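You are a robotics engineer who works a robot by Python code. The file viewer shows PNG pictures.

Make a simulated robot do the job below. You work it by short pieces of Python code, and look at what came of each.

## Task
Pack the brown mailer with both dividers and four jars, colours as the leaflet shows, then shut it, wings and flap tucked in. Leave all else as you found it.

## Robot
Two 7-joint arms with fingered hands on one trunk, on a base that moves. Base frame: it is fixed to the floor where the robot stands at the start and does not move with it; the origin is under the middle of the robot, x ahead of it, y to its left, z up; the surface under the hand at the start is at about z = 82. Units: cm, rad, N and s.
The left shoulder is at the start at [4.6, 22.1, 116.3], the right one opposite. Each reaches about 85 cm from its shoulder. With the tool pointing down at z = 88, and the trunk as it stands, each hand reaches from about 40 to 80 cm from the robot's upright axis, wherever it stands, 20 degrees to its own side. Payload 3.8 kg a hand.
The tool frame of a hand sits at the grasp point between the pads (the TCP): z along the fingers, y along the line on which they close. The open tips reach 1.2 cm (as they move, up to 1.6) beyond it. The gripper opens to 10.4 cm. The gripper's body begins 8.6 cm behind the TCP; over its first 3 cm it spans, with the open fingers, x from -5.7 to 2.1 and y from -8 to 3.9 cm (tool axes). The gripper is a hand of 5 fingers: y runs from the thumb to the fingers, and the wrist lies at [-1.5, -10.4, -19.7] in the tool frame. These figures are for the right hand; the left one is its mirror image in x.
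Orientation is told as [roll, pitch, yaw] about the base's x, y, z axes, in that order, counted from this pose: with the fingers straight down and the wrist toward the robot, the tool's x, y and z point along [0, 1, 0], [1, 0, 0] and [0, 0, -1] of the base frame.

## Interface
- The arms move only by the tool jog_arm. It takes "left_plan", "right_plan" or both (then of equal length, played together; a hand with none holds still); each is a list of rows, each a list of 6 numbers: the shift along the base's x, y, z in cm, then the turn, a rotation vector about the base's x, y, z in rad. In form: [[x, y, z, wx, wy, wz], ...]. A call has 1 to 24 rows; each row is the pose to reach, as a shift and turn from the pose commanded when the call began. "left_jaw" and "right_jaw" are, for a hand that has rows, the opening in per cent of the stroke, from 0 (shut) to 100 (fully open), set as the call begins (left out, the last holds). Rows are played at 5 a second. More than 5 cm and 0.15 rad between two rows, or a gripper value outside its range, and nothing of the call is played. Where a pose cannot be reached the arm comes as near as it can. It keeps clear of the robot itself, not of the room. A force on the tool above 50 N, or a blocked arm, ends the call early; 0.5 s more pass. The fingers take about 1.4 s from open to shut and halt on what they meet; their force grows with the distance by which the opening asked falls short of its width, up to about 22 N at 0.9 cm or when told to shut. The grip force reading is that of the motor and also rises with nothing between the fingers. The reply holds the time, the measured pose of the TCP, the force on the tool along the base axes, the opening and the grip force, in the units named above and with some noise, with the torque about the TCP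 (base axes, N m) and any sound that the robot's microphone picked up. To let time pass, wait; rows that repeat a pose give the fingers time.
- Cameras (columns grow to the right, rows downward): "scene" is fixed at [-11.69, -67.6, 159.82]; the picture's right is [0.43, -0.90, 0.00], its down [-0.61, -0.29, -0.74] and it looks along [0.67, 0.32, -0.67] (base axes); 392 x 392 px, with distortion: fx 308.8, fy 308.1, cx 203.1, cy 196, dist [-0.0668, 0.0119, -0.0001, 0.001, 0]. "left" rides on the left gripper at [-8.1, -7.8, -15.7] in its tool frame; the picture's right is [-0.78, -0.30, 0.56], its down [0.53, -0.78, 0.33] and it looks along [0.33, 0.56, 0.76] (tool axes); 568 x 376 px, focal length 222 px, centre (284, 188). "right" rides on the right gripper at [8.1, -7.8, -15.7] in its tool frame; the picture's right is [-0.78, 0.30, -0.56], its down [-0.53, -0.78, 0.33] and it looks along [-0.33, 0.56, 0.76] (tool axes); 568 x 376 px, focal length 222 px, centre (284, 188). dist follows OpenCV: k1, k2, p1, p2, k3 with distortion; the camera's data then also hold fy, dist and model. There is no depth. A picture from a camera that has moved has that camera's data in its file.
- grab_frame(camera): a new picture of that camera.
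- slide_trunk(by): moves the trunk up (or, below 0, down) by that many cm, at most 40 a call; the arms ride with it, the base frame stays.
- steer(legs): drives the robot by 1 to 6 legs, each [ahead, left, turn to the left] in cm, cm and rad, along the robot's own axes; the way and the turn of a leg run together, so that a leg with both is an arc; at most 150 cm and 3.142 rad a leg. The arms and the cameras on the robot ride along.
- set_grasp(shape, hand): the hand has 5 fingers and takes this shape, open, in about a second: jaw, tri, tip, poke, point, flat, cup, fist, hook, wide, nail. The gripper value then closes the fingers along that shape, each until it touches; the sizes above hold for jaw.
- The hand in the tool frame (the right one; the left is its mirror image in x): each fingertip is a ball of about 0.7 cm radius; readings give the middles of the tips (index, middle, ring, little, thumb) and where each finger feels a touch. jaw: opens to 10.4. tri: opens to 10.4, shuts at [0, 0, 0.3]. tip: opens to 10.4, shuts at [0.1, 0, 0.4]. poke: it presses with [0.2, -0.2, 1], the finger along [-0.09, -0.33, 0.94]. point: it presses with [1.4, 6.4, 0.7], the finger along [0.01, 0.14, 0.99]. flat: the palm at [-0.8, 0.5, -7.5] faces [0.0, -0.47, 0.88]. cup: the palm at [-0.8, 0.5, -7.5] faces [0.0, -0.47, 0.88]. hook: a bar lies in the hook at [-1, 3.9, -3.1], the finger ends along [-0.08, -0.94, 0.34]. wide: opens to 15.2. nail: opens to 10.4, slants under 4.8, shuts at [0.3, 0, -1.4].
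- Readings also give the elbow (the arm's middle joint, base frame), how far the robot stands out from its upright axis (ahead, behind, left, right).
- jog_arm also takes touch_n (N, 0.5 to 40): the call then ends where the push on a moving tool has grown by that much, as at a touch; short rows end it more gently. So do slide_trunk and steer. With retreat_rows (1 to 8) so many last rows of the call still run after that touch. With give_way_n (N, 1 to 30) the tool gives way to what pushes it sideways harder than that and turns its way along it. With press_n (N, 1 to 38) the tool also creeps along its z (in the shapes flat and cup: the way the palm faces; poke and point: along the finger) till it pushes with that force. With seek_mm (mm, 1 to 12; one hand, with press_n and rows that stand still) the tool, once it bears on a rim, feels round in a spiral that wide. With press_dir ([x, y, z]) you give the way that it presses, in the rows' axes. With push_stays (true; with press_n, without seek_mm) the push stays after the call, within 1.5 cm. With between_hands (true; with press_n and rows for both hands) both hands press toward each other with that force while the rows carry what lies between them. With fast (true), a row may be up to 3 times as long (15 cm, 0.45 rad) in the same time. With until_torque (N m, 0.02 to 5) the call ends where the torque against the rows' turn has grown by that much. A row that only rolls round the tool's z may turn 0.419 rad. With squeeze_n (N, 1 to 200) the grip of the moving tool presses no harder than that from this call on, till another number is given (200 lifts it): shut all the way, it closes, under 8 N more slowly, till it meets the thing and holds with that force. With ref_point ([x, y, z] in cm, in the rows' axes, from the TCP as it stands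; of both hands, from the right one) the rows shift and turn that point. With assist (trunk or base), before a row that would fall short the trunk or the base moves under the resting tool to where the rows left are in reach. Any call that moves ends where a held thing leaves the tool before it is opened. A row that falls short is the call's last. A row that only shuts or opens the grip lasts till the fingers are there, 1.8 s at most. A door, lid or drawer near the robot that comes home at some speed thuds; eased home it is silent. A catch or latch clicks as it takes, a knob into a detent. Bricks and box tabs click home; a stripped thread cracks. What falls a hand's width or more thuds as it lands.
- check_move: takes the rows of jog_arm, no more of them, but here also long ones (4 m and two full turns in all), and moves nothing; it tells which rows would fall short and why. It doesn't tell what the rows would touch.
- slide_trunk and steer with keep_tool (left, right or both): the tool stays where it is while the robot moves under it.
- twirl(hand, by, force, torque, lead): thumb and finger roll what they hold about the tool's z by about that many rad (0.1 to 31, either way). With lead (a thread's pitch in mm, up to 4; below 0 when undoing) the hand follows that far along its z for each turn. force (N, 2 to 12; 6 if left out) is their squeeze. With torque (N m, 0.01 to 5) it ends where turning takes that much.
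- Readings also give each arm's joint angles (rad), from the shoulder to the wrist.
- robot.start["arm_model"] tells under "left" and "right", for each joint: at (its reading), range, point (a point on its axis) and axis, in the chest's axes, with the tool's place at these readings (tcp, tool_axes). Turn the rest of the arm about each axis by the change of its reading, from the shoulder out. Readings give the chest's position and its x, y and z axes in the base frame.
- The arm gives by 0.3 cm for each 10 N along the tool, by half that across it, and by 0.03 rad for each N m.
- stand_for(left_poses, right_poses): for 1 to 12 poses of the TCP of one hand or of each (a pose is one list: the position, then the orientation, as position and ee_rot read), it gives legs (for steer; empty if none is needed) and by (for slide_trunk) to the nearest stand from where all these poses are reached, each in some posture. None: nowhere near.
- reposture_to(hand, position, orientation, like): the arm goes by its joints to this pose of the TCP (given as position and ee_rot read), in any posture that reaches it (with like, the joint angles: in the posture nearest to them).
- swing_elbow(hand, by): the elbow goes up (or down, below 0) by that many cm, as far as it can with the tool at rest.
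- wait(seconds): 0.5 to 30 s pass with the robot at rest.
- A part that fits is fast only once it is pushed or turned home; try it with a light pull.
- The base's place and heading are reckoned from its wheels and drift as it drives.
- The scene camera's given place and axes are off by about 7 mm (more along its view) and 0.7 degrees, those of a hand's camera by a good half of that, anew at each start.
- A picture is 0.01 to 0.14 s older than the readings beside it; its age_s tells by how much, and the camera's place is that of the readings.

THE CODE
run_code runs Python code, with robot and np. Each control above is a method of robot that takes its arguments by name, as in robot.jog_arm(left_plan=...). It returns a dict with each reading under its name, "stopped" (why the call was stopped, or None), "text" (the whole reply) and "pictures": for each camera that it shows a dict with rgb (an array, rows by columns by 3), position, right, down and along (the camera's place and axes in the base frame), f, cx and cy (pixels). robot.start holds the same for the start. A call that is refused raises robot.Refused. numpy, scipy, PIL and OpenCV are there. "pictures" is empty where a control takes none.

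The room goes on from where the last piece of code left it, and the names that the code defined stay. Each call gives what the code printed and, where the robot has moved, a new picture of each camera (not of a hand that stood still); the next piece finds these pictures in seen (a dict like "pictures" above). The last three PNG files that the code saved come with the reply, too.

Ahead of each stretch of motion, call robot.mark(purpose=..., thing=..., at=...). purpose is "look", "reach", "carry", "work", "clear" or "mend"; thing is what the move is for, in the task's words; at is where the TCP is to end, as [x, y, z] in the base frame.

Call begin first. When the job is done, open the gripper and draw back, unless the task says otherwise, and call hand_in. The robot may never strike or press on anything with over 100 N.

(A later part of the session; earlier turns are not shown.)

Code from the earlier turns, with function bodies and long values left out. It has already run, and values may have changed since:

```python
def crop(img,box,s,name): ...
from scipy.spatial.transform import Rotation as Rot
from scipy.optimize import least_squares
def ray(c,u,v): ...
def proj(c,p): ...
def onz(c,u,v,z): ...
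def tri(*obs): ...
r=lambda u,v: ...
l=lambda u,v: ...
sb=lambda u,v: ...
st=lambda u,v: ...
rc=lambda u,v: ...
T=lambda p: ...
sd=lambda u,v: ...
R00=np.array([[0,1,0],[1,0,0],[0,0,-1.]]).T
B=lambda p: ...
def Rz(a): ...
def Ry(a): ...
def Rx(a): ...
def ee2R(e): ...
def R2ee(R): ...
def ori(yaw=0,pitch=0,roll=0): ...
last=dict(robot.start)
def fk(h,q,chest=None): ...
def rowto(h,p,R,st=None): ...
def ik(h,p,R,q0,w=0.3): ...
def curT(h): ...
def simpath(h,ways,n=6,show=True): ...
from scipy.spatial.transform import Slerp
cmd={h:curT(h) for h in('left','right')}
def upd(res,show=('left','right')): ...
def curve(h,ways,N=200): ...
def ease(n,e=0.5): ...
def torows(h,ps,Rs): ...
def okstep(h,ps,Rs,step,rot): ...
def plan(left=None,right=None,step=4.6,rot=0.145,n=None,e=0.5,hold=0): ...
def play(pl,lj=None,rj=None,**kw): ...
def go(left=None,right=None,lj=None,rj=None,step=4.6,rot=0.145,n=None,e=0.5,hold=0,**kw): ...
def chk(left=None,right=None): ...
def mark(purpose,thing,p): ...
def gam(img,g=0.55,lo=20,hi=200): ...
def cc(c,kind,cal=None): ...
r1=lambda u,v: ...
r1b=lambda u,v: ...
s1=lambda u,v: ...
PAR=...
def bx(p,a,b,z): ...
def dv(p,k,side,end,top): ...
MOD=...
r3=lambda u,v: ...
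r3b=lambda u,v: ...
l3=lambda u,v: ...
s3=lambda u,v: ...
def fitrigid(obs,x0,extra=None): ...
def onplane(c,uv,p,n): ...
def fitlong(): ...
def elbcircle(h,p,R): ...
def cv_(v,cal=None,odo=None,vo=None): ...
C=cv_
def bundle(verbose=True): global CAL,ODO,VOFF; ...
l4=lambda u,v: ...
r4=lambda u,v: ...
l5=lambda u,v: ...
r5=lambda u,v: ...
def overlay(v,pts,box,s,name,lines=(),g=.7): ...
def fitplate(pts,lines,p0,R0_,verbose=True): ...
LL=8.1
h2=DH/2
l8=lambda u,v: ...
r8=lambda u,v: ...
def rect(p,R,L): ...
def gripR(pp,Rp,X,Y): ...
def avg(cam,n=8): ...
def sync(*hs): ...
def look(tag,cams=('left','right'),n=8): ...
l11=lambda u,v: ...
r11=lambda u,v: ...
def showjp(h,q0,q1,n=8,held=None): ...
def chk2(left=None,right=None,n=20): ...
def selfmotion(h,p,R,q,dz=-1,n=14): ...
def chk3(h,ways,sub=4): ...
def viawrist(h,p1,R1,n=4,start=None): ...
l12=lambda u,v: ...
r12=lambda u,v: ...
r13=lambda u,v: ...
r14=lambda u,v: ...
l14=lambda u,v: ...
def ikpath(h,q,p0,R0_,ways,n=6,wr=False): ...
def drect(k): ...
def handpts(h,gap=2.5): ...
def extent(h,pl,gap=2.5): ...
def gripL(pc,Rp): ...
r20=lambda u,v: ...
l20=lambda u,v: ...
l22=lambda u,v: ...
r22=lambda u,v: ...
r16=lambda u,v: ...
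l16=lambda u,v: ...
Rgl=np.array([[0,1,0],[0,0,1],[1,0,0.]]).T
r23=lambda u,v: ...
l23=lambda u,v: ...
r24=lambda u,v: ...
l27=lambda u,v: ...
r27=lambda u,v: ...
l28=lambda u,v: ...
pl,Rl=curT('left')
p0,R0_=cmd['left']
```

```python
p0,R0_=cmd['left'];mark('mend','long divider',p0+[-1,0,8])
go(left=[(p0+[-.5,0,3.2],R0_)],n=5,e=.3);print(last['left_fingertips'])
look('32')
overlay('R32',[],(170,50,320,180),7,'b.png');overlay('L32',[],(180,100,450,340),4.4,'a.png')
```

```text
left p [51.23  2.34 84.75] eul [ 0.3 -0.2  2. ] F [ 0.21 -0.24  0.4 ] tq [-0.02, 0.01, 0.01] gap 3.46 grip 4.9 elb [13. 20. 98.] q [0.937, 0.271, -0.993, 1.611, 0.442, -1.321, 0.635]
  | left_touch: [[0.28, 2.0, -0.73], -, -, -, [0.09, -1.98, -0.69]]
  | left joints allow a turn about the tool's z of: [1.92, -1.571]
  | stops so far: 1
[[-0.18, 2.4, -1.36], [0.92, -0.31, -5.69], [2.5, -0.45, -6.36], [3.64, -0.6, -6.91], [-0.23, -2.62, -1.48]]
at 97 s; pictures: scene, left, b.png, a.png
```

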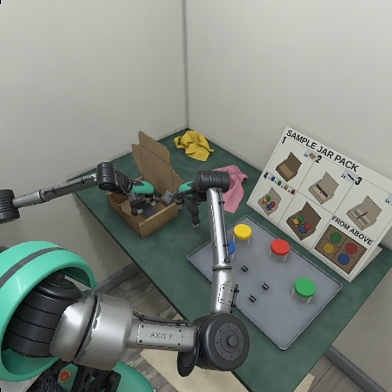

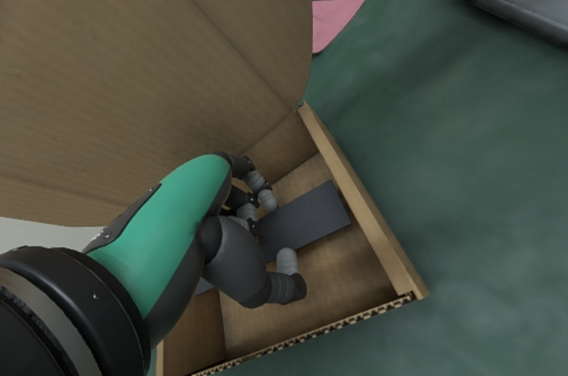

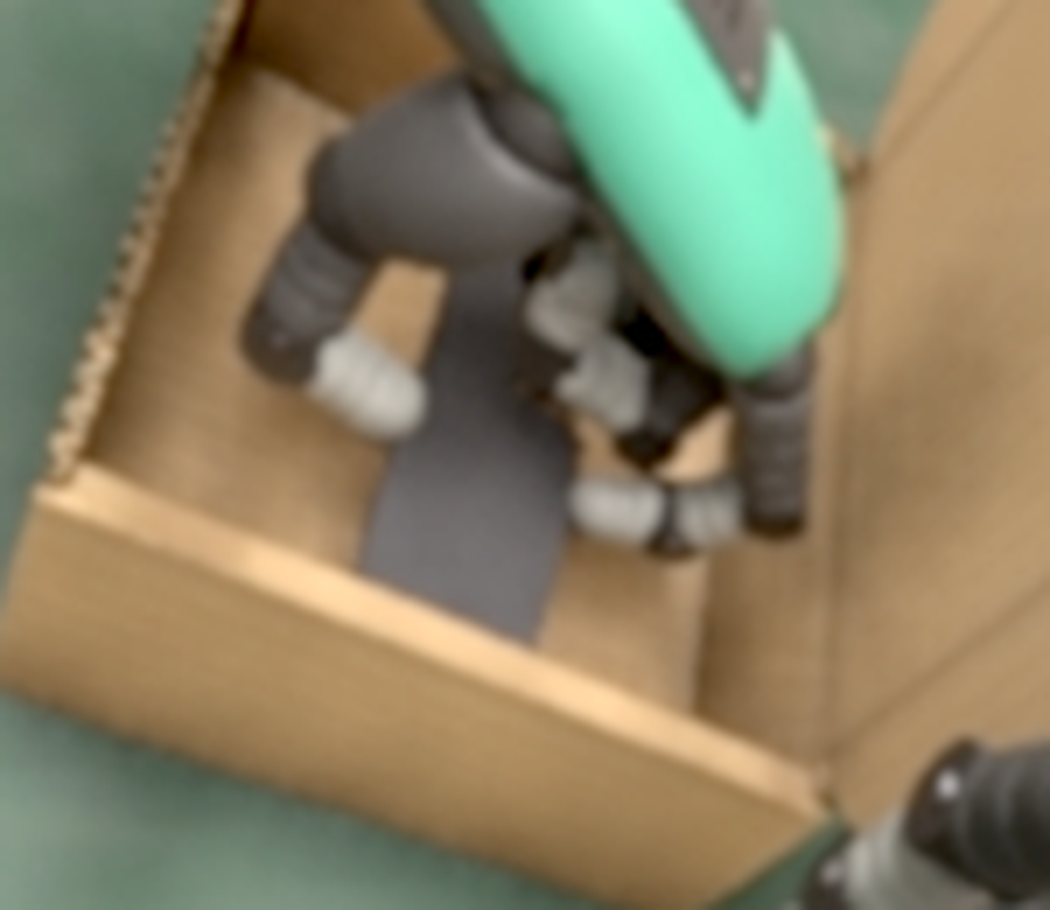

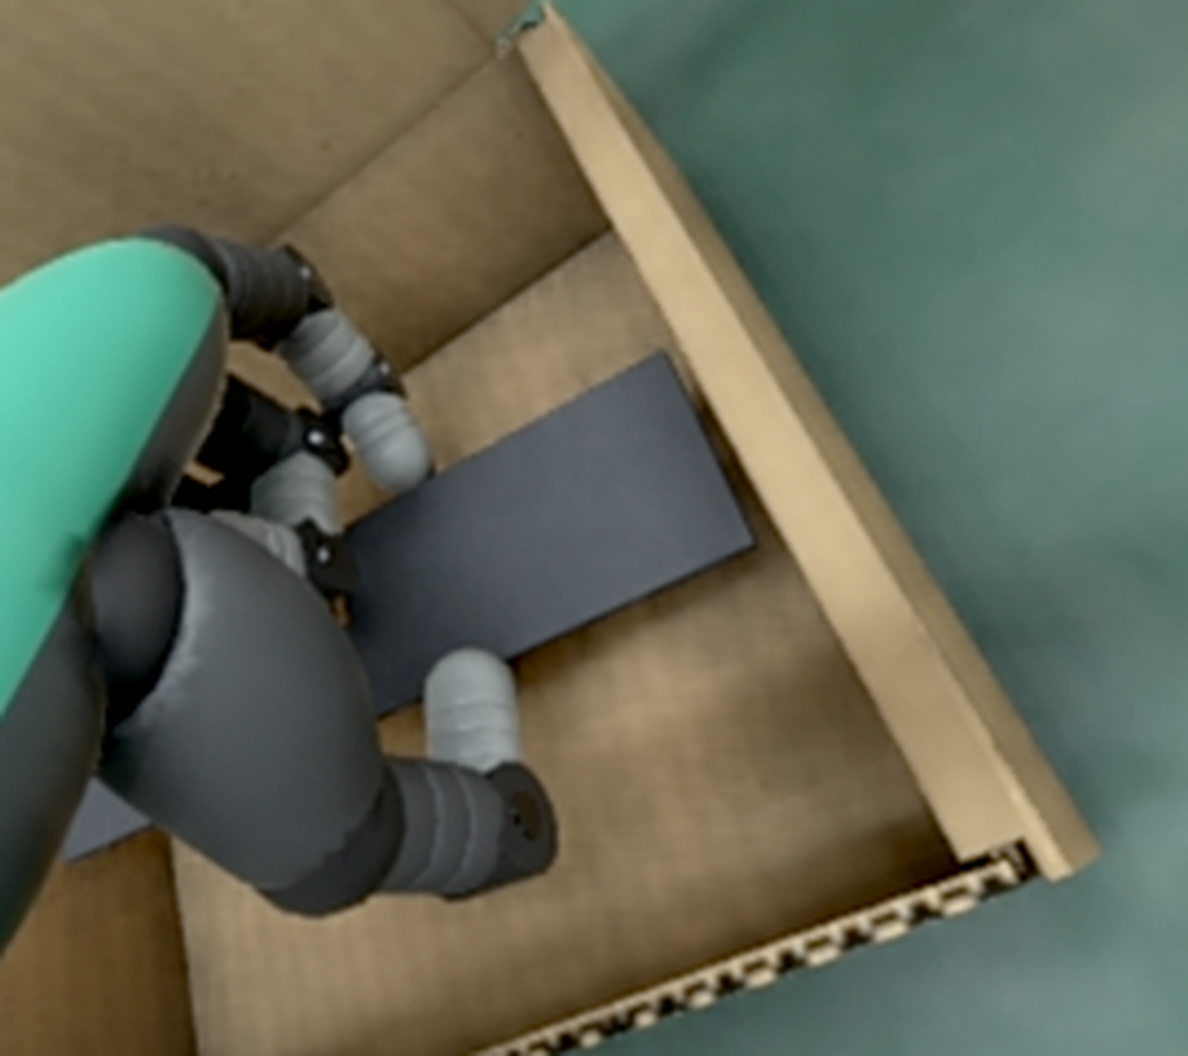

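```python
pl,Rl=curT('left');r29=lambda u,v:(170+u/7,50+v/7)
p32,Rp32=fitplate([('L32',(LL,h2,.15),l28(664,350)),('L32',(LL,-h2,.15),l28(757,543)),('L32',(-LL,-h2,.15),l28(64,861))],
 [('L32',(LL,h2,.15),(-LL,h2,.15),l28(350,521)),('L32',(LL,-h2,.15),(-LL,-h2,.15),l28(382,713)),('R32',(LL,-h2,.15),(-LL,-h2,.15),r29(357,562)),('R32',(LL,-h2,.15),(-LL,-h2,.15),r29(447,275)),('R32',(LL,h2,.15),(-LL,h2,.15),r29(536,640)),('R32',(LL,h2,.15),(-LL,h2,.15),r29(578,450))],pl+Rl@[2.5,0,-.8],np.array([-Rl[:,0],Rl[:,1],-Rl[:,2]]).T)
pin=Rl.T@(p32-pl);Rin=Rl.T@Rp32;print(pin,Rin*57.3)
for pt,yw in((40,0),(40,10),(30,5)):
    Rh=ori(-90+yw,pt);Rp=np.array([-Rh[:,0],Rh[:,1],-Rh[:,2]]).T;pp=np.array([44.5,-2.5,95.5])
    RLh=Rp@Rin.T;pLh=pp-RLh@pin;pRh,RRh=gripR(pp,Rp,-5.2,0.2)
    print(pt,yw,ikpath('left',np.array(last['left_joint angles']),pl,Rl,[(pl+[-.5,0,7],Rl),(pLh,RLh)],4))
    print('  ',ikpath('right',np.array(last['right_joint angles']),*curT('right'),[(pRh-4.5*RRh[:,2],RRh),(pRh,RRh)],5))
    print('  ',ikpath('right',np.array(last['right_joint angles']),*curT('right'),[(pRh,RRh),((50.8,-.2,92),ori(5)),((50.8,-.2,84.4),ori(5))],5))
```

```text
res [ 0.  -0.1 -0.1 -0.1 -0.1 -0.1  0.2  0.3  0.1  0.   0.1 -0.6] sd [0.04 0.04 0.08 0.66 1.54 0.21]
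[ 2.49  0.15 -0.66] [[-57.14  -3.52  -2.38]
 [ -3.37  57.08  -3.71]
 [  2.6   -3.56 -57.13]]
40 0 (array([ 0.84,  0.23, -0.55,  1.4 ,  1.81, -1.57, -1.14]), {'err': np.float64(0.0), 'tr': np.float64(5.9), 'ev': 24, 'ez': 96, 'j6': np.float64(1.14), 'mg': np.float64(0.44)})
   (array([ 0.34,  0.47, -0.15,  1.81,  1.77, -0.98, -1.1 ]), {'err': np.float64(0.0), 'tr': np.float64(3.2), 'ev': -43, 'ez': 91, 'j6': np.float64(0.98), 'mg': np.float64(0.57)})
   (array([ 0.47, -0.08, -0.47,  1.77, -0.36, -1.63,  0.69]), {'err': np.float64(0.01), 'tr': np.float64(10.3), 'ev': -24, 'ez': 88, 'j6': np.float64(0.86), 'mg': np.float64(0.19)})
40 10 (array([ 0.75,  0.32, -0.56,  1.58,  1.77, -1.37, -1.03]), {'err': np.float64(0.0), 'tr': np.float64(5.5), 'ev': 24, 'ez': 95, 'j6': np.float64(1.08), 'mg': np.float64(0.53)})
   (array([ 0.48,  0.43, -0.2 ,  1.64,  1.86, -1.17, -1.19]), {'err': np.float64(0.0), 'tr': np.float64(3.1), 'ev': -40, 'ez': 92, 'j6': np.float64(1.17), 'mg': np.float64(0.63)})
   (array([ 0.5 , -0.02, -0.52,  1.77, -0.3 , -1.65,  0.75]), {'err': np.float64(0.01), 'tr': np.float64(10.7), 'ev': -25, 'ez': 89, 'j6': np.float64(0.92), 'mg': np.float64(0.17)})
30 5 (array([ 0.87,  0.3 , -0.63,  1.54,  1.69, -1.49, -0.98]), {'err': np.float64(0.0), 'tr': np.float64(5.0), 'ev': 24, 'ez': 97, 'j6': np.float64(1.19), 'mg': np.float64(0.52)})
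   (array([ 0.35,  0.34, -0.09,  1.66,  1.94, -1.12, -1.32]), {'err': np.float64(0.0), 'tr': np.float64(3.8), 'ev': -40, 'ez': 90, 'j6': np.float64(1.09), 'mg': np.float64(0.61)})
   (array([ 0.42, -0.18, -0.39,  1.77, -0.46, -1.59,  0.6 ]), {'err': np.float64(0.01), 'tr': np.float64(11.8), 'ev': -22, 'ez': 88, 'j6': np.float64(0.84), 'mg': np.float64(0.17)})
at 97 s; pictures: none, as the robot has not moved
```

```python
Rh=ori(-82,40);Rp=np.array([-Rh[:,0],Rh[:,1],-Rh[:,2]]).T;pp=np.array([44.5,-2.5,95.5])
RLh=Rp@Rin.T;pLh=pp-RLh@pin;pRh,RRh=gripR(pp,Rp,-5.2,0.2);sync()
sl=Slerp([0,1],Rot.from_matrix([Rl,RLh]))
WL=[(pl+[-.3,0,3],Rl),(pl+[-1,0,6.3],sl(.02).as_matrix()),((45,0,94),sl(.5).as_matrix()),(pLh,RLh)]
WR=[((52.5,-16,98),ori(85,20)),(pRh-5*RRh[:,2],RRh)]
pl_=plan(left=WL,right=WR,rot=.12,step=3);extent('left',pl_,3.5);extent('right',pl_,2.5);print(chk2(left=WL,right=WR))
W=np.array([[p+R@(pin+Rin@np.array([a*LL,b*h2,0])) for a in(1,-1) for b in(1,-1)] for p,R in zip(*pl_['left'])]);print(W[...,0].max(),W[...,2].min(1).round(1),W[...,1].max(1).round(1),W[...,1].min(1).round(1))
mark('mend','long divider',pLh)
play(pl_,rj=26);print(last['left_fingertips'])
look('33');pl,Rl=curT('left');p33=pl+Rl@pin;Rp33=Rl@Rin
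overlay('L33',[],(160,130,380,330),5,'a.png',rect(p33,Rp33,LL),g=.55)
overlay('R33',[],(110,140,340,310),5.4,'b.png',rect(p33,Rp33,LL),g=.55)
```

```text
left n 19 max u near lid 56.3 max v 21.8 min z 85.1
right n 19 max u near lid 56.7 max v -3.2 min z 93.8
every row is in reach
53.41048315566532 [86.4 88.3 90.8 91.8 92.4 92.6 92.7 92.8 92.8 92.8 92.9 93.1 93.3 93.5 93.7 93.9 94.  94.2 94.3] [13.  13.  13.  13.1 13.  12.6 12.1 11.4 10.5  9.5  8.4  7.3  6.1  4.9  3.7  2.6  1.6  0.8  0.1] [-3.3 -3.3 -3.4 -3.5 -3.7 -3.9 -4.3 -4.6 -4.9 -5.1 -5.2 -5.3 -5.3 -5.3 -5.2 -5.2 -5.2 -5.1 -5.1]
left p [41.88 -3.07 94.9 ] eul [ -5.  -36.1 -77.9] F [ 0.28  0.12 -1.1 ] tq [0.0, 0.0, 0.01] gap 3.43 grip 5.0 elb [10. 22. 96.] q [0.813, 0.365, -0.646, 1.545, 1.861, -1.346, -1.07]
right p [50.13 -5.8  99.  ] eul [  0.2 -50.1  97.5] F [-0.62  0.93  0.2 ] tq [0.01, 0.01, -0.01] gap 2.6 grip 0.1 elb [ 28. -44.  93.] q [0.443, 0.545, -0.119, 1.747, 1.927, -1.155, -1.103]
  | left_touch: [[0.21, 1.94, -0.76], -, -, -, [0.15, -1.97, -0.66]]
  | left joints allow a turn about the tool's z of: [2.094, -3.665]
  | right joints allow a turn about the tool's z of: [3.491, -2.269]
  | stops so far: 1
[[-0.18, 2.4, -1.36], [0.92, -0.31, -5.69], [2.5, -0.45, -6.36], [3.64, -0.6, -6.91], [-0.23, -2.62, -1.48]]
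at 101 s; pictures: scene, right, left, a.png, b.png
```

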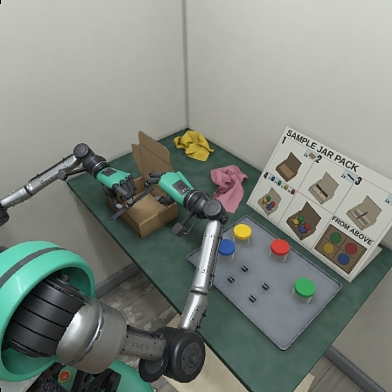

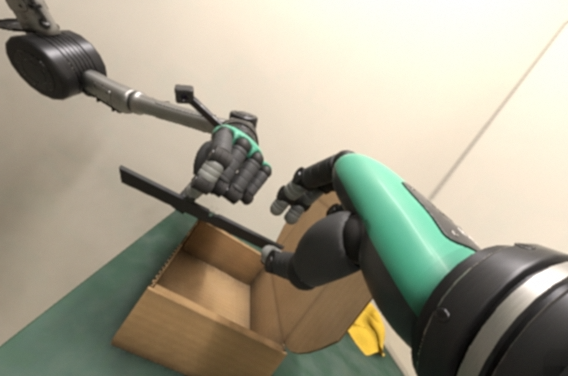

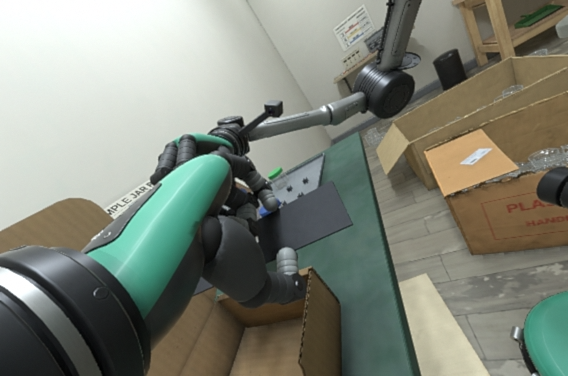

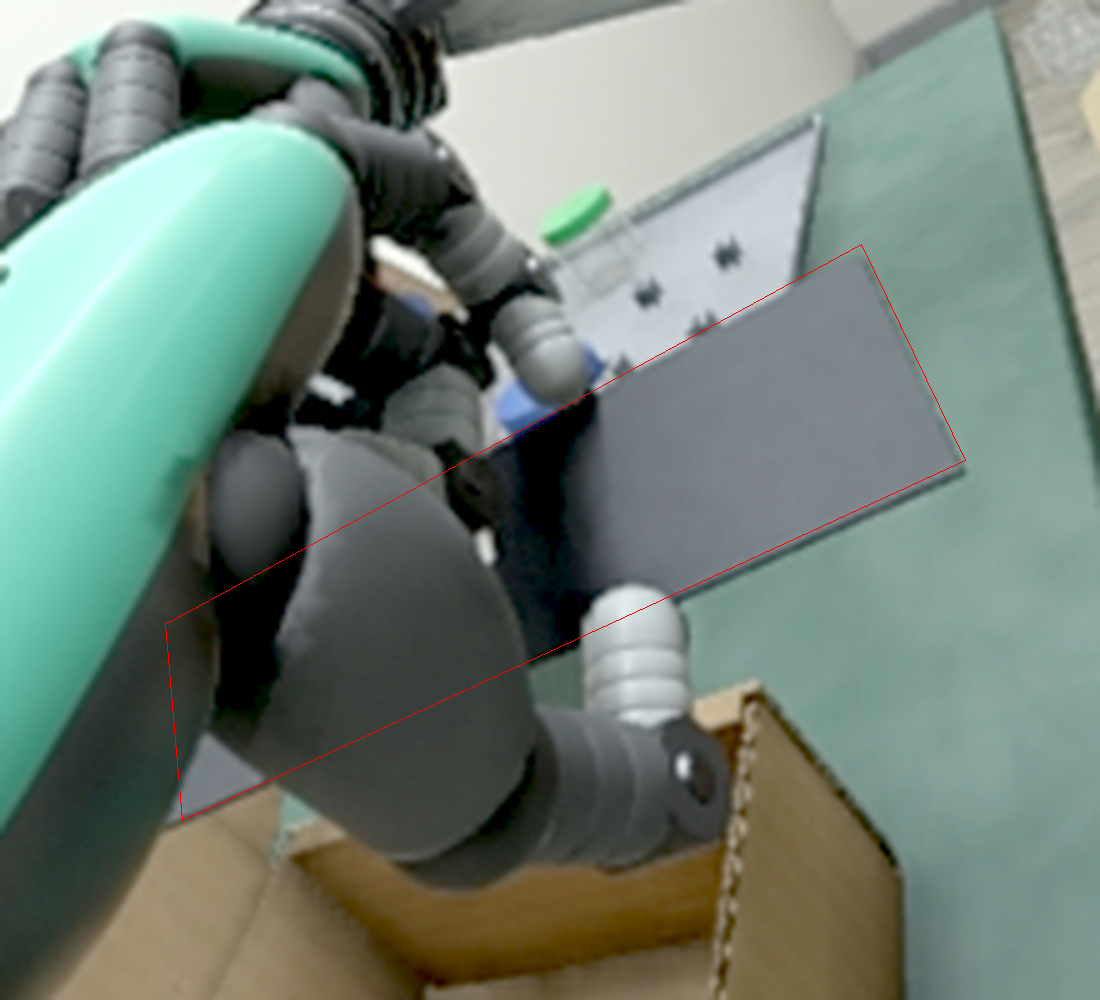

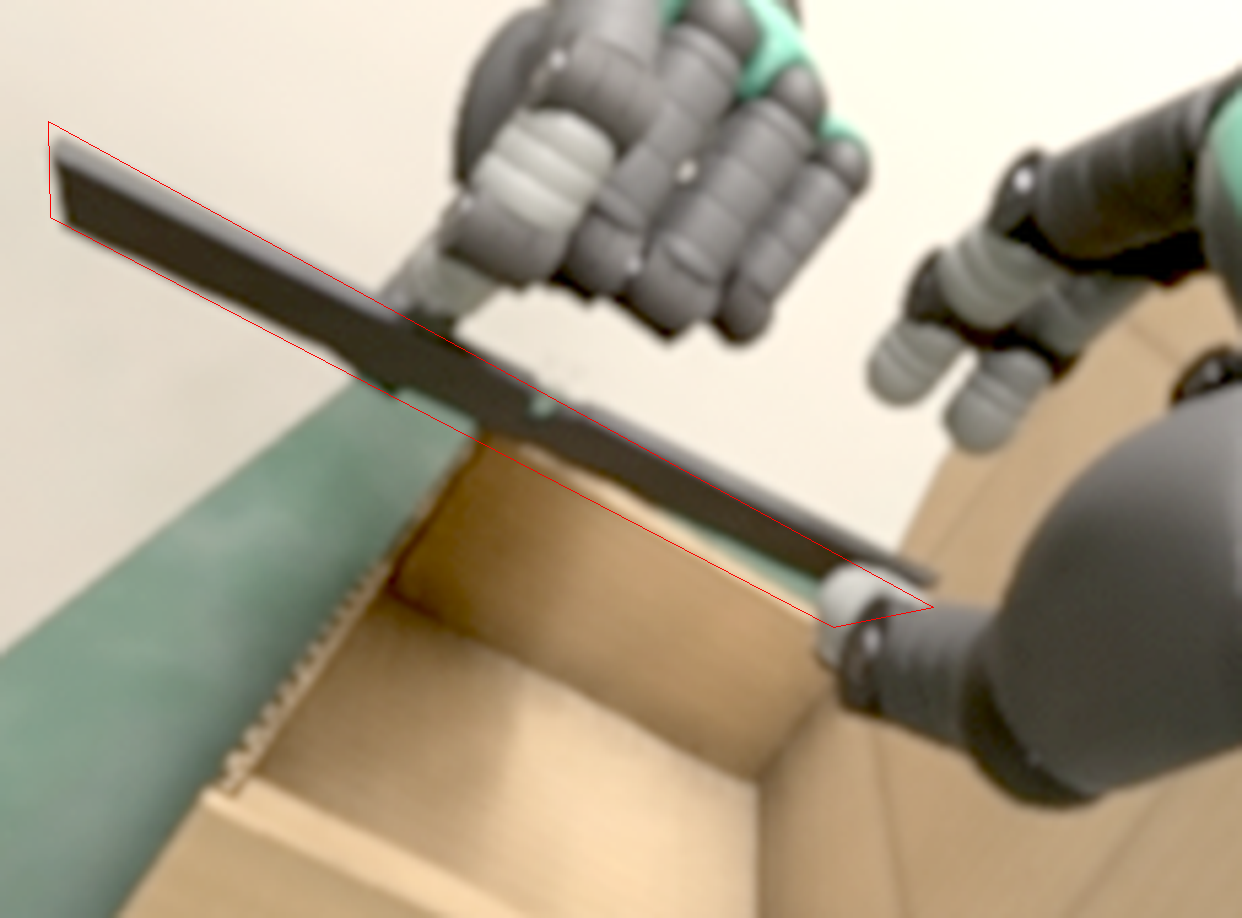

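```python
r33=lambda u,v:(110+u/5.4,140+v/5.4)
p33,Rp33=fitplate([('R33',(LL,h2,.15),r33(58,138)),('R33',(LL,h2,-.15),r33(55,160)),('R33',(LL,-h2,-.15),r33(66,226)),('R33',(-LL,h2,0),r33(940,580)),('L33',(LL,h2,.15),l8(859,249)),('L33',(LL,-h2,.15),l8(966,468))],
 [('R33',(LL,-h2,-.15),(-LL,-h2,-.15),r33(815,578)),('R33',(LL,-h2,-.15),(-LL,-h2,-.15),r33(320,345)),('L33',(LL,-h2,.15),(-LL,-h2,.15),l8(165,828)),('L33',(LL,h2,.15),(-LL,h2,.15),l8(500,445))],p33,Rp33)
print(p33,Rp33)
pRh,RRh=gripR(p33,Rp33,-5.3,0.2);sync('right');mark('mend','long divider',pRh)
go(right=[(pRh-2.5*RRh[:,2],RRh),(pRh,RRh)],step=1.8)
pr,Rr=curT('right');print(Rr.T@(p33-pr))
go(right=[cmd['right']],rj=0,n=1,squeeze_n=6);print(last['right_fingertips'],last['left_fingertips'])
look('34');overlay('R34',[],(90,100,340,300),5,'b.png',rect(p33,Rp33,LL),g=.55)
```

```text
res [ 0.2 -0.1 -1.7 -1.1 -1.1 -0.3 -0.   0.  -0.8  2.1 -2.2  0.3  0.2 -0.1  0.   0.2] sd [0.02 0.03 0.01 0.48 0.15 0.22]
[44.43 -1.91 95.51] [[-0.98  0.13 -0.13]
 [-0.18 -0.82  0.54]
 [-0.04  0.56  0.83]]
right p [49.57 -1.18 95.75] eul [ -3.8 -55.7 104. ] F [ 0.08 -0.95  0.8 ] tq [-0.01, 0.01, 0.0] gap 2.6 grip 0.1 elb [ 27. -39.  92.] q [0.468, 0.389, -0.178, 1.59, 1.948, -1.178, -1.318]
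  | left_touch: [[0.25, 1.99, -0.82], -, -, -, [0.27, -1.95, -0.71]]
  | right joints allow a turn about the tool's z of: [0.873, -2.094]
  | stops so far: 1
[5.19 0.1  0.23]
right p [49.59 -1.22 95.77] eul [ -3.7 -55.7 103.8] F [0.37 0.16 0.  ] tq [0.02, -0.01, -0.03] gap 0.0 grip 5.5 elb [ 27. -39.  92.] q [0.466, 0.389, -0.178, 1.592, 1.948, -1.176, -1.316]
  | left_mean force: [-0.12, -0.01, -0.17]
  | left_touch: [[0.25, 1.78, -0.73], -, -, -, [-0.01, -2.23, -0.58]]
  | right_mean force: [0.06, -0.15, 0.0]
  | right_touch: [[0.92, 0.0, 0.33], [-0.77, 0.07, 0.37], -, -, [0.01, -0.24, 0.28]]
  | right joints allow a turn about the tool's z of: [0.873, -2.094]
  | stops so far: 1
[[0.88, 0.47, 0.51], [-0.85, 0.62, 0.27], [-2.47, -0.7, -6.08], [-3.63, -0.62, -6.6], [-0.01, -0.77, 0.31]] [[-0.25, 2.33, -1.33], [0.92, -0.31, -5.69], [2.5, -0.45, -6.36], [3.64, -0.6, -6.91], [-0.08, -2.7, -1.42]]
at 104 s; pictures: scene, right, b.png
```

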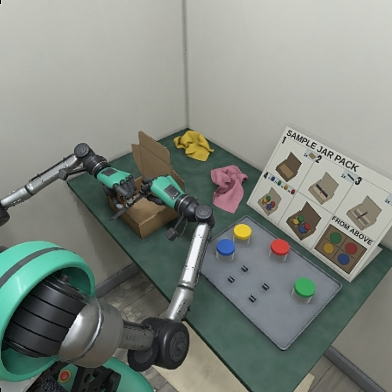

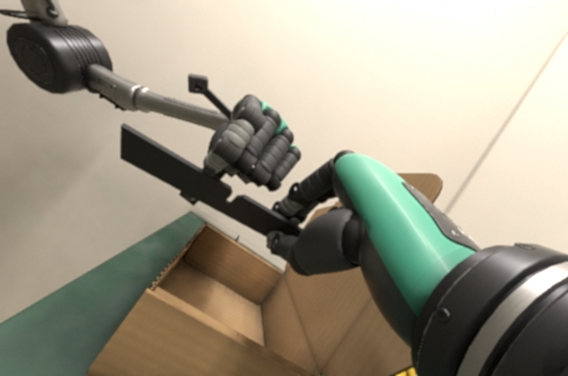

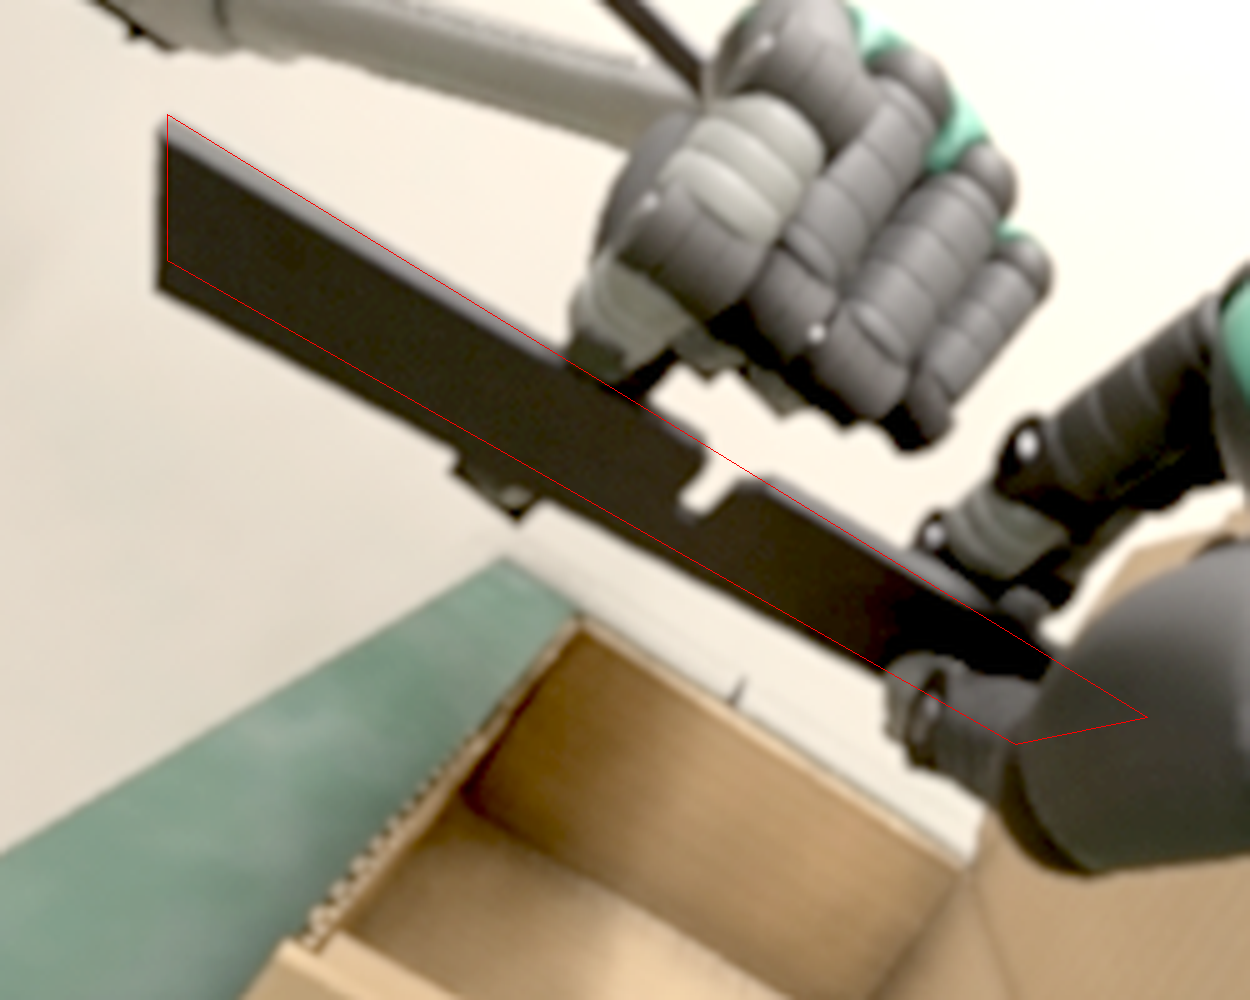

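```python
sync('left');pl,Rl=cmd['left'];mark('clear','long divider',pl-5*Rl[:,2])
go(left=[(pl,Rl)],lj=58,n=1)
go(left=[(pl-5*Rl[:,2],Rl)],step=2.5);print(last['right_fingertips'])
look('35');overlay('R35',[],(90,100,340,300),5,'b.png',g=.55);overlay('L35',[],(185,165,385,325),6,'a.png',g=.55)
```

```text
left p [41.93 -3.06 94.88] eul [ -5.2 -36.2 -78.1] F [ 0.29 -0.42  0.6 ] tq [0.02, 0.01, 0.0] gap 6.04 grip 0.1 elb [10. 22. 96.] q [0.817, 0.363, -0.646, 1.539, 1.862, -1.349, -1.07]
  | left_mean force: [-0.09, 0.06, 0.12]
  | right_mean force: [-0.04, 0.03, -0.15]
  | right_touch: [[0.83, 0.07, 0.46], [-0.91, 0.07, 0.38], -, -, [0.11, -0.29, 0.37]]
  | left joints allow a turn about the tool's z of: [2.094, -3.665]
  | stops so far: 1
left p [41.84 -0.18 99.12] eul [ -5.1 -36.1 -78.1] F [-0.41 -0.06  0.2 ] tq [0.01, -0.02, -0.02] gap 6.04 grip 0.0 elb [10. 24. 98.] q [0.876, 0.403, -0.588, 1.553, 1.913, -1.415, -1.011]
  | right_touch: [[0.78, -0.08, 0.34], [-0.93, 0.06, 0.27], -, -, [0.08, -0.29, 0.34]]
  | left joints allow a turn about the tool's z of: [2.094, -4.189]
  | stops so far: 1
[[0.88, 0.47, 0.51], [-0.8, 0.72, 0.36], [-2.5, -0.42, -6.59], [-3.72, -0.52, -7.16], [-0.01, -0.77, 0.31]]
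at 107 s; pictures: scene, left, b.png, a.png
```

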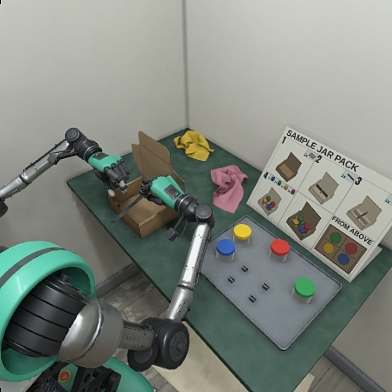

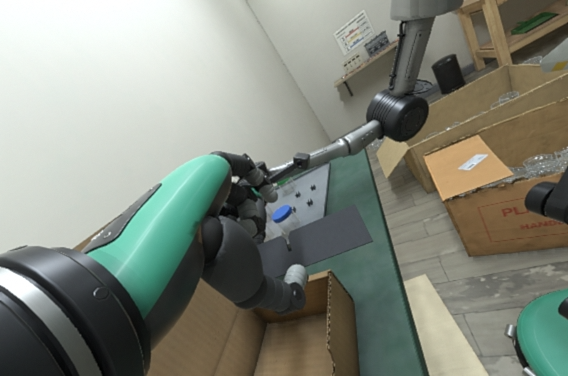

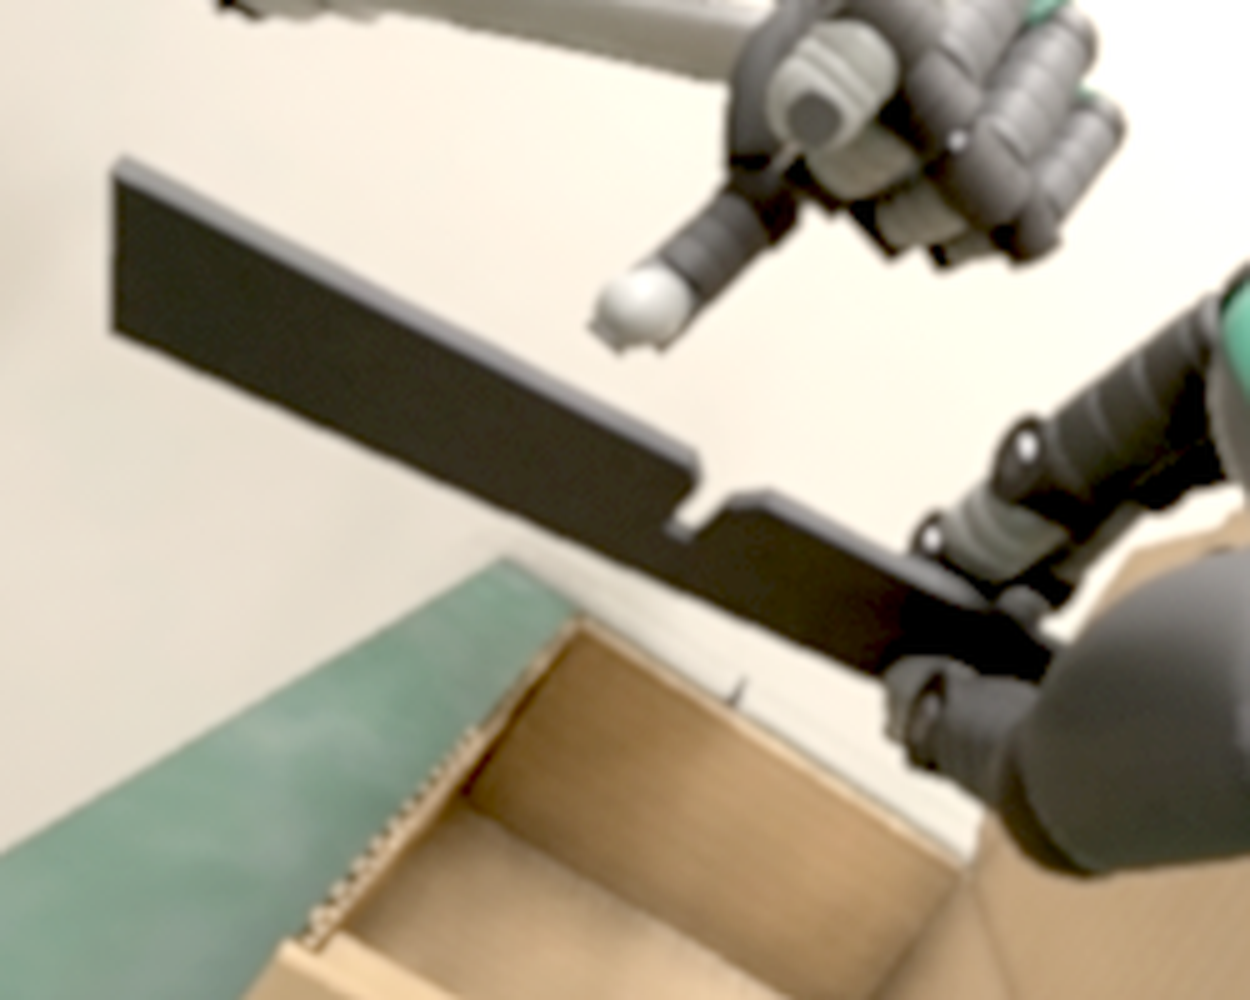

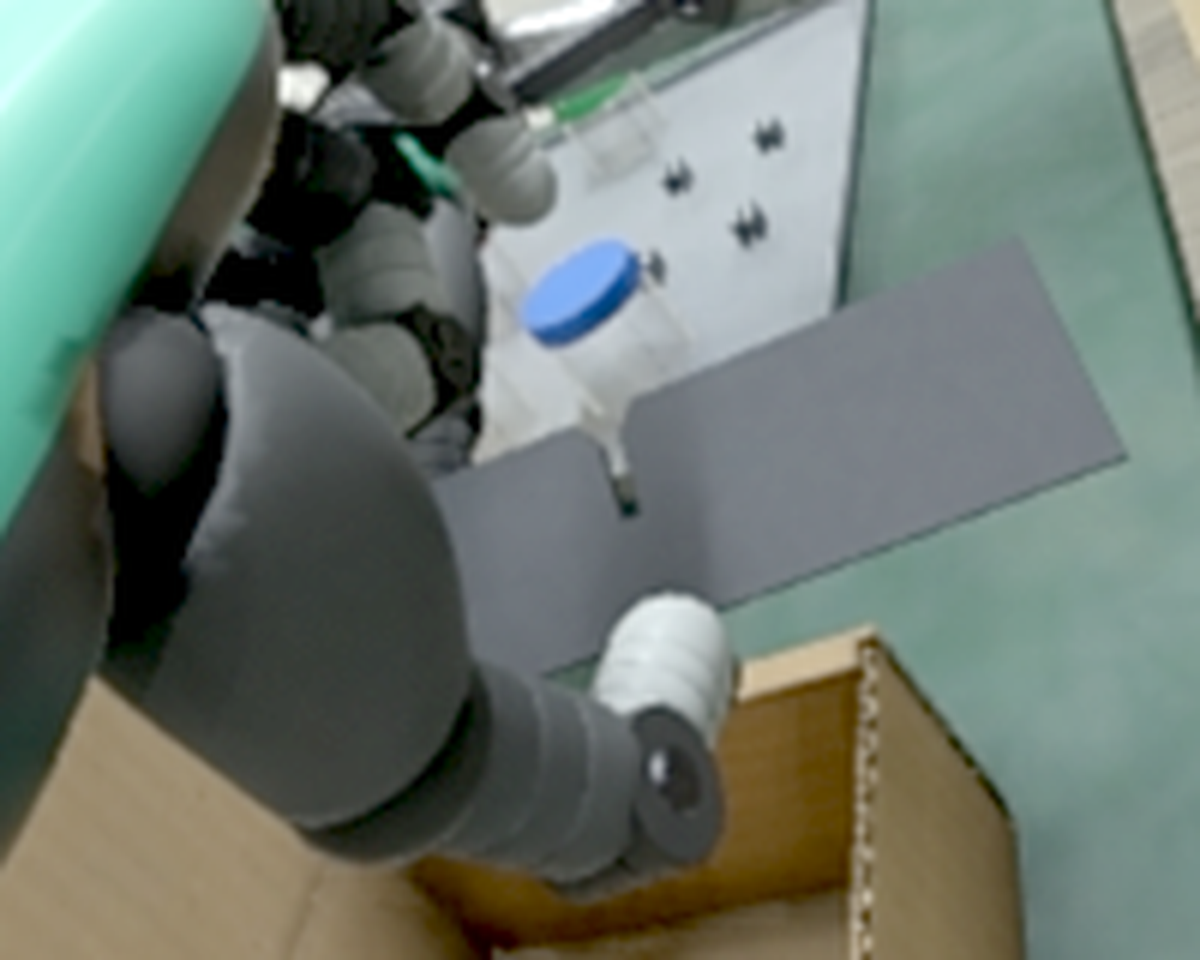

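```python
r35=lambda u,v:(90+u/5,100+v/5);l35=lambda u,v:(185+u/6,165+v/6)
p35,Rp35=fitplate([('R35',(LL,h2,.15),r35(122,153)),('R35',(LL,h2,-.15),r35(111,178)),('R35',(LL,-h2,-.15),r35(111,330)),('R35',(.58,h2,.15),r35(700,452)),('R35',(-.58,h2,.15),r35(770,488)),('L35',(LL,h2,.15),l35(1018,233)),('L35',(LL,-h2,.15),l35(1129,459)),('L35',(.58,h2,.15),l35(634,402)),('L35',(-.58,h2,.15),l35(575,426))],
 [('R35',(LL,-h2,-.15),(-LL,-h2,-.15),r35(880,678)),('R35',(LL,h2,.15),(-LL,h2,.15),r35(915,558)),('L35',(LL,-h2,.15),(-LL,-h2,.15),l35(545,675)),('L35',(LL,h2,.15),(-LL,h2,.15),l35(440,480))],p33,Rp33)
pr,Rr=curT('right');pinR=Rr.T@(p35-pr);RinR=Rr.T@Rp35;print(pinR,RinR*57.3)
def fitbox(obs):
    def f(x):
        p=dict(PAR,bu=x[0],bv=x[1],ba=x[2]);return np.ravel([proj(C(v),MOD[n](p))-uv for v,n,uv in obs])
    s=least_squares(f,[PAR['bu'],PAR['bv'],PAR['ba']],loss='soft_l1');print('box',s.x,'res',s.fun.round(1));PAR.update(bu=s.x[0],bv=s.x[1],ba=s.x[2])
PAR0=dict(PAR)
fitbox([('L32','BRt',l28(548,3)),('L32','FRt',l28(1053,884)),('L32','FRb',l28(1103,855)),('R32','FRt',r29(33,490)),('R32','BRt',r29(830,815)),('R32','BLt',r29(858,158)),('R35','FLt',r35(577,612)),('R35','FRt',r35(277,945)),('L35','FRt',l35(872,622))])
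def goal_long(du=.25):
    Rg=Rz(PAR['ba'])@Rgl;pg=bx(PAR,du,0,82.1+h2);R=Rg@RinR.T;return pg-R@pinR,R
pRp,RRp=goal_long();print(pRp,np.degrees(Rot.from_matrix(RRp@R00.T).as_euler('xyz')))
upd(robot.set_grasp(shape='tri',hand='left'),('left',));sync()
WL=viawrist('left',(49.5,19.5,103),ori(-3))
sl=Slerp([0,1],Rot.from_matrix([Rr,RRp]))
WR=[((49,-5,96),sl(.3).as_matrix()),(pRp+[-.8,-2.5,10],sl(.75).as_matrix()),(pRp+[0,0,7],RRp)]
pl_=plan(left=WL,right=WR,rot=.13);extent('left',pl_,3);extent('right',pl_,0);print(chk2(left=WL,right=WR))
W=np.array([[p+R@(pinR+RinR@np.array([a*LL,b*h2,0])) for a in(1,-1) for b in(1,-1)] for p,R in zip(*pl_['right'])]);print(W[...,0].max(),W[...,2].min(1).round(1))
Pl,rl_=handpts('left',3);Pr,rr_=handpts('right',0)
def mind(pl_,gl=3,gr=0):
    Pl,rl_=handpts('left',gl);Pr,rr_=handpts('right',gr)
    return np.array([(np.linalg.norm((a+Pl@A.T)[:,None]-(b+Pr@Bm.T)[None],axis=2)-rl_[:,None]-rr_[None]).min() for a,A,b,Bm in zip(*pl_['left'],*pl_['right'])]).round(1)
print('hands',mind(pl_),'plate-left',[ (np.linalg.norm((a+Pl@A.T)[:,None]-w[None],axis=2)-rl_[:,None]).min().round(1) for a,A,w in zip(*pl_['left'],W)])
print(ikpath('right',np.array(last['right_joint angles']),pr,Rr,WR+[(pRp,RRp)],3))
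```

```text
res [-0.3  0.3 -1.4 -1.4  0.1 -0.3 -0.3 -0.5  0.1 -0.3 -0.1  1.7 -1.3  0.2 -2.6  0.9 -2.2  0.8 -0.5 -0.4 -0.7  0.1] sd [0.02 0.03 0.01 0.45 0.15 0.27]
[ 5.2  -0.31  0.16] [[ 57.13   1.92   4.02]
 [ -4.14   3.66  57.03]
 [  1.66 -57.15   3.79]]
box [51.07  5.05  0.89] res [-0.1  0.7  1.9 -0.3 -1.1  0.8  0.  -0.9 -0.3 -0.1  2.1 -0.  -0.4  1.4 -0.   5.  -0.5  2.9]
[51.33 -0.16 84.02] [ 1.93 -3.66 -3.26]
left p [41.87 -0.2  99.1 ] eul [ -5.1 -36.1 -78. ] F [ 0.32  0.03 -0.4 ] tq [0.01, -0.01, 0.02] gap 9.9 grip 0.0 elb [10. 24. 98.] q [0.876, 0.401, -0.588, 1.552, 1.913, -1.415, -1.011]
  | right_touch: [[0.78, 0.01, 0.43], [-0.93, 0.1, 0.24], -, -, [0.17, -0.28, 0.33]]
  | stops so far: 1
left n 20 max u near lid 55.2 max v 26.3 min z 96.7
right n 20 max u near lid 56.3 max v 10.9 min z 89.8
every row is in reach
52.43631185001626 [93.5 93.9 94.3 94.7 94.6 94.4 94.3 94.  93.8 93.4 93.  92.6 92.2 91.8 91.4 90.9 90.4 89.9 89.5 89.1]
hands [ 3.3  2.9  2.8  3.1  3.8  4.3  4.9  5.6  6.5  7.4  8.4  9.5 10.6 10.8  9.1  8.   7.4  7.3  7.5  7.9] plate-left [np.float64(6.9), np.float64(7.6), np.float64(7.2), np.float64(7.2), np.float64(7.5), np.float64(8.1), np.float64(8.9), np.float64(9.7), np.float64(9.5), np.float64(8.9), np.float64(8.2), np.float64(7.6), np.float64(6.8), np.float64(6.2), np.float64(6.2), np.float64(6.8), np.float64(7.8), np.float64(8.6), np.float64(9.4), np.float64(10.3)]
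(array([ 0.43, -0.12, -0.47,  1.75, -0.51, -1.6 ,  0.82]), {'err': np.float64(0.01), 'tr': np.float64(9.4), 'ev': -23, 'ez': 88, 'j6': np.float64(0.8), 'mg': np.float64(0.23)})
at 108 s; pictures: scene, left
```

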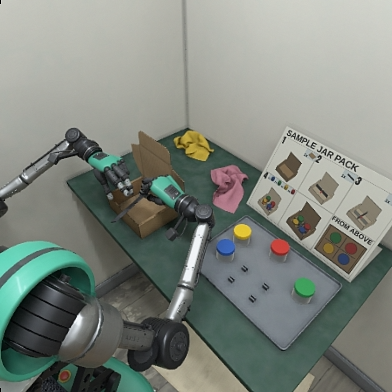

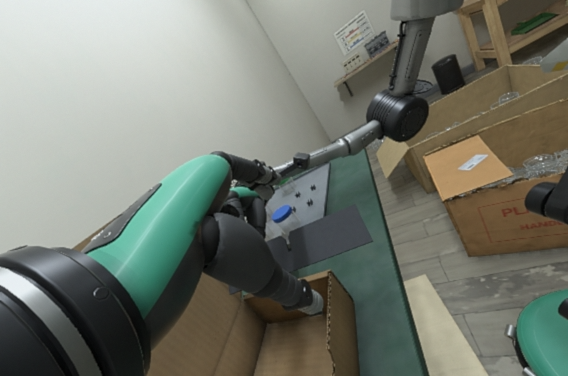

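```python
mark('mend','long divider',pRp)
play(pl_,lj=26);print(last['right_fingertips'])
look('36');pr,Rr=curT('right');p36=pr+Rr@pinR;Rp36=Rr@RinR;print(p36,Rp36*57.3)
bp=[MOD[k](PAR) for k in('BLt','FLt','BRt','FRt','BLf','BRf')]
overlay('R36',bp,(30,60,340,376),3.8,'a.png',rect(p36,Rp36,LL))
overlay('L36',bp,(320,70,568,310),5,'b.png',rect(p36,Rp36,LL))
```

```text
left p [ 49.52  19.58 102.96] eul [ 0.2 -0.2 -3.1] F [ 0.38 -0.38 -0.5 ] tq [0.01, 0.04, 0.0] gap 2.7 grip 0.0 elb [ 11.  30. 108.] q [1.288, 0.627, -0.82, 1.62, 1.028, -1.442, 0.284]
right p [51.47 -0.08 91.16] eul [ 1.6 -3.8 -3.2] F [ 0.16  0.39 -0.5 ] tq [0.0, 0.01, 0.0] gap 0.0 grip 6.6 elb [ 31. -29.  94.] q [0.759, 0.143, -0.712, 1.81, -0.124, -1.869, 1.061]
  | right_touch: [[0.9, 0.01, 0.41], [-0.96, 0.11, 0.27], -, -, [0.15, -0.29, 0.39]]
  | left joints allow a turn about the tool's z of: [1.571, -2.443]
  | right joints allow a turn about the tool's z of: [0.524, -4.189]
  | stops so far: 1
[[0.88, 0.47, 0.51], [-0.8, 0.72, 0.36], [-2.5, -0.42, -6.59], [-3.72, -0.52, -7.16], [-0.01, -0.77, 0.31]]
[51.46  5.13 91.12] [[-0.93 -0.16 57.29]
 [57.29  0.33  0.93]
 [-0.33 57.3   0.15]]
at 112 s; pictures: scene, right, left, a.png, b.png
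```

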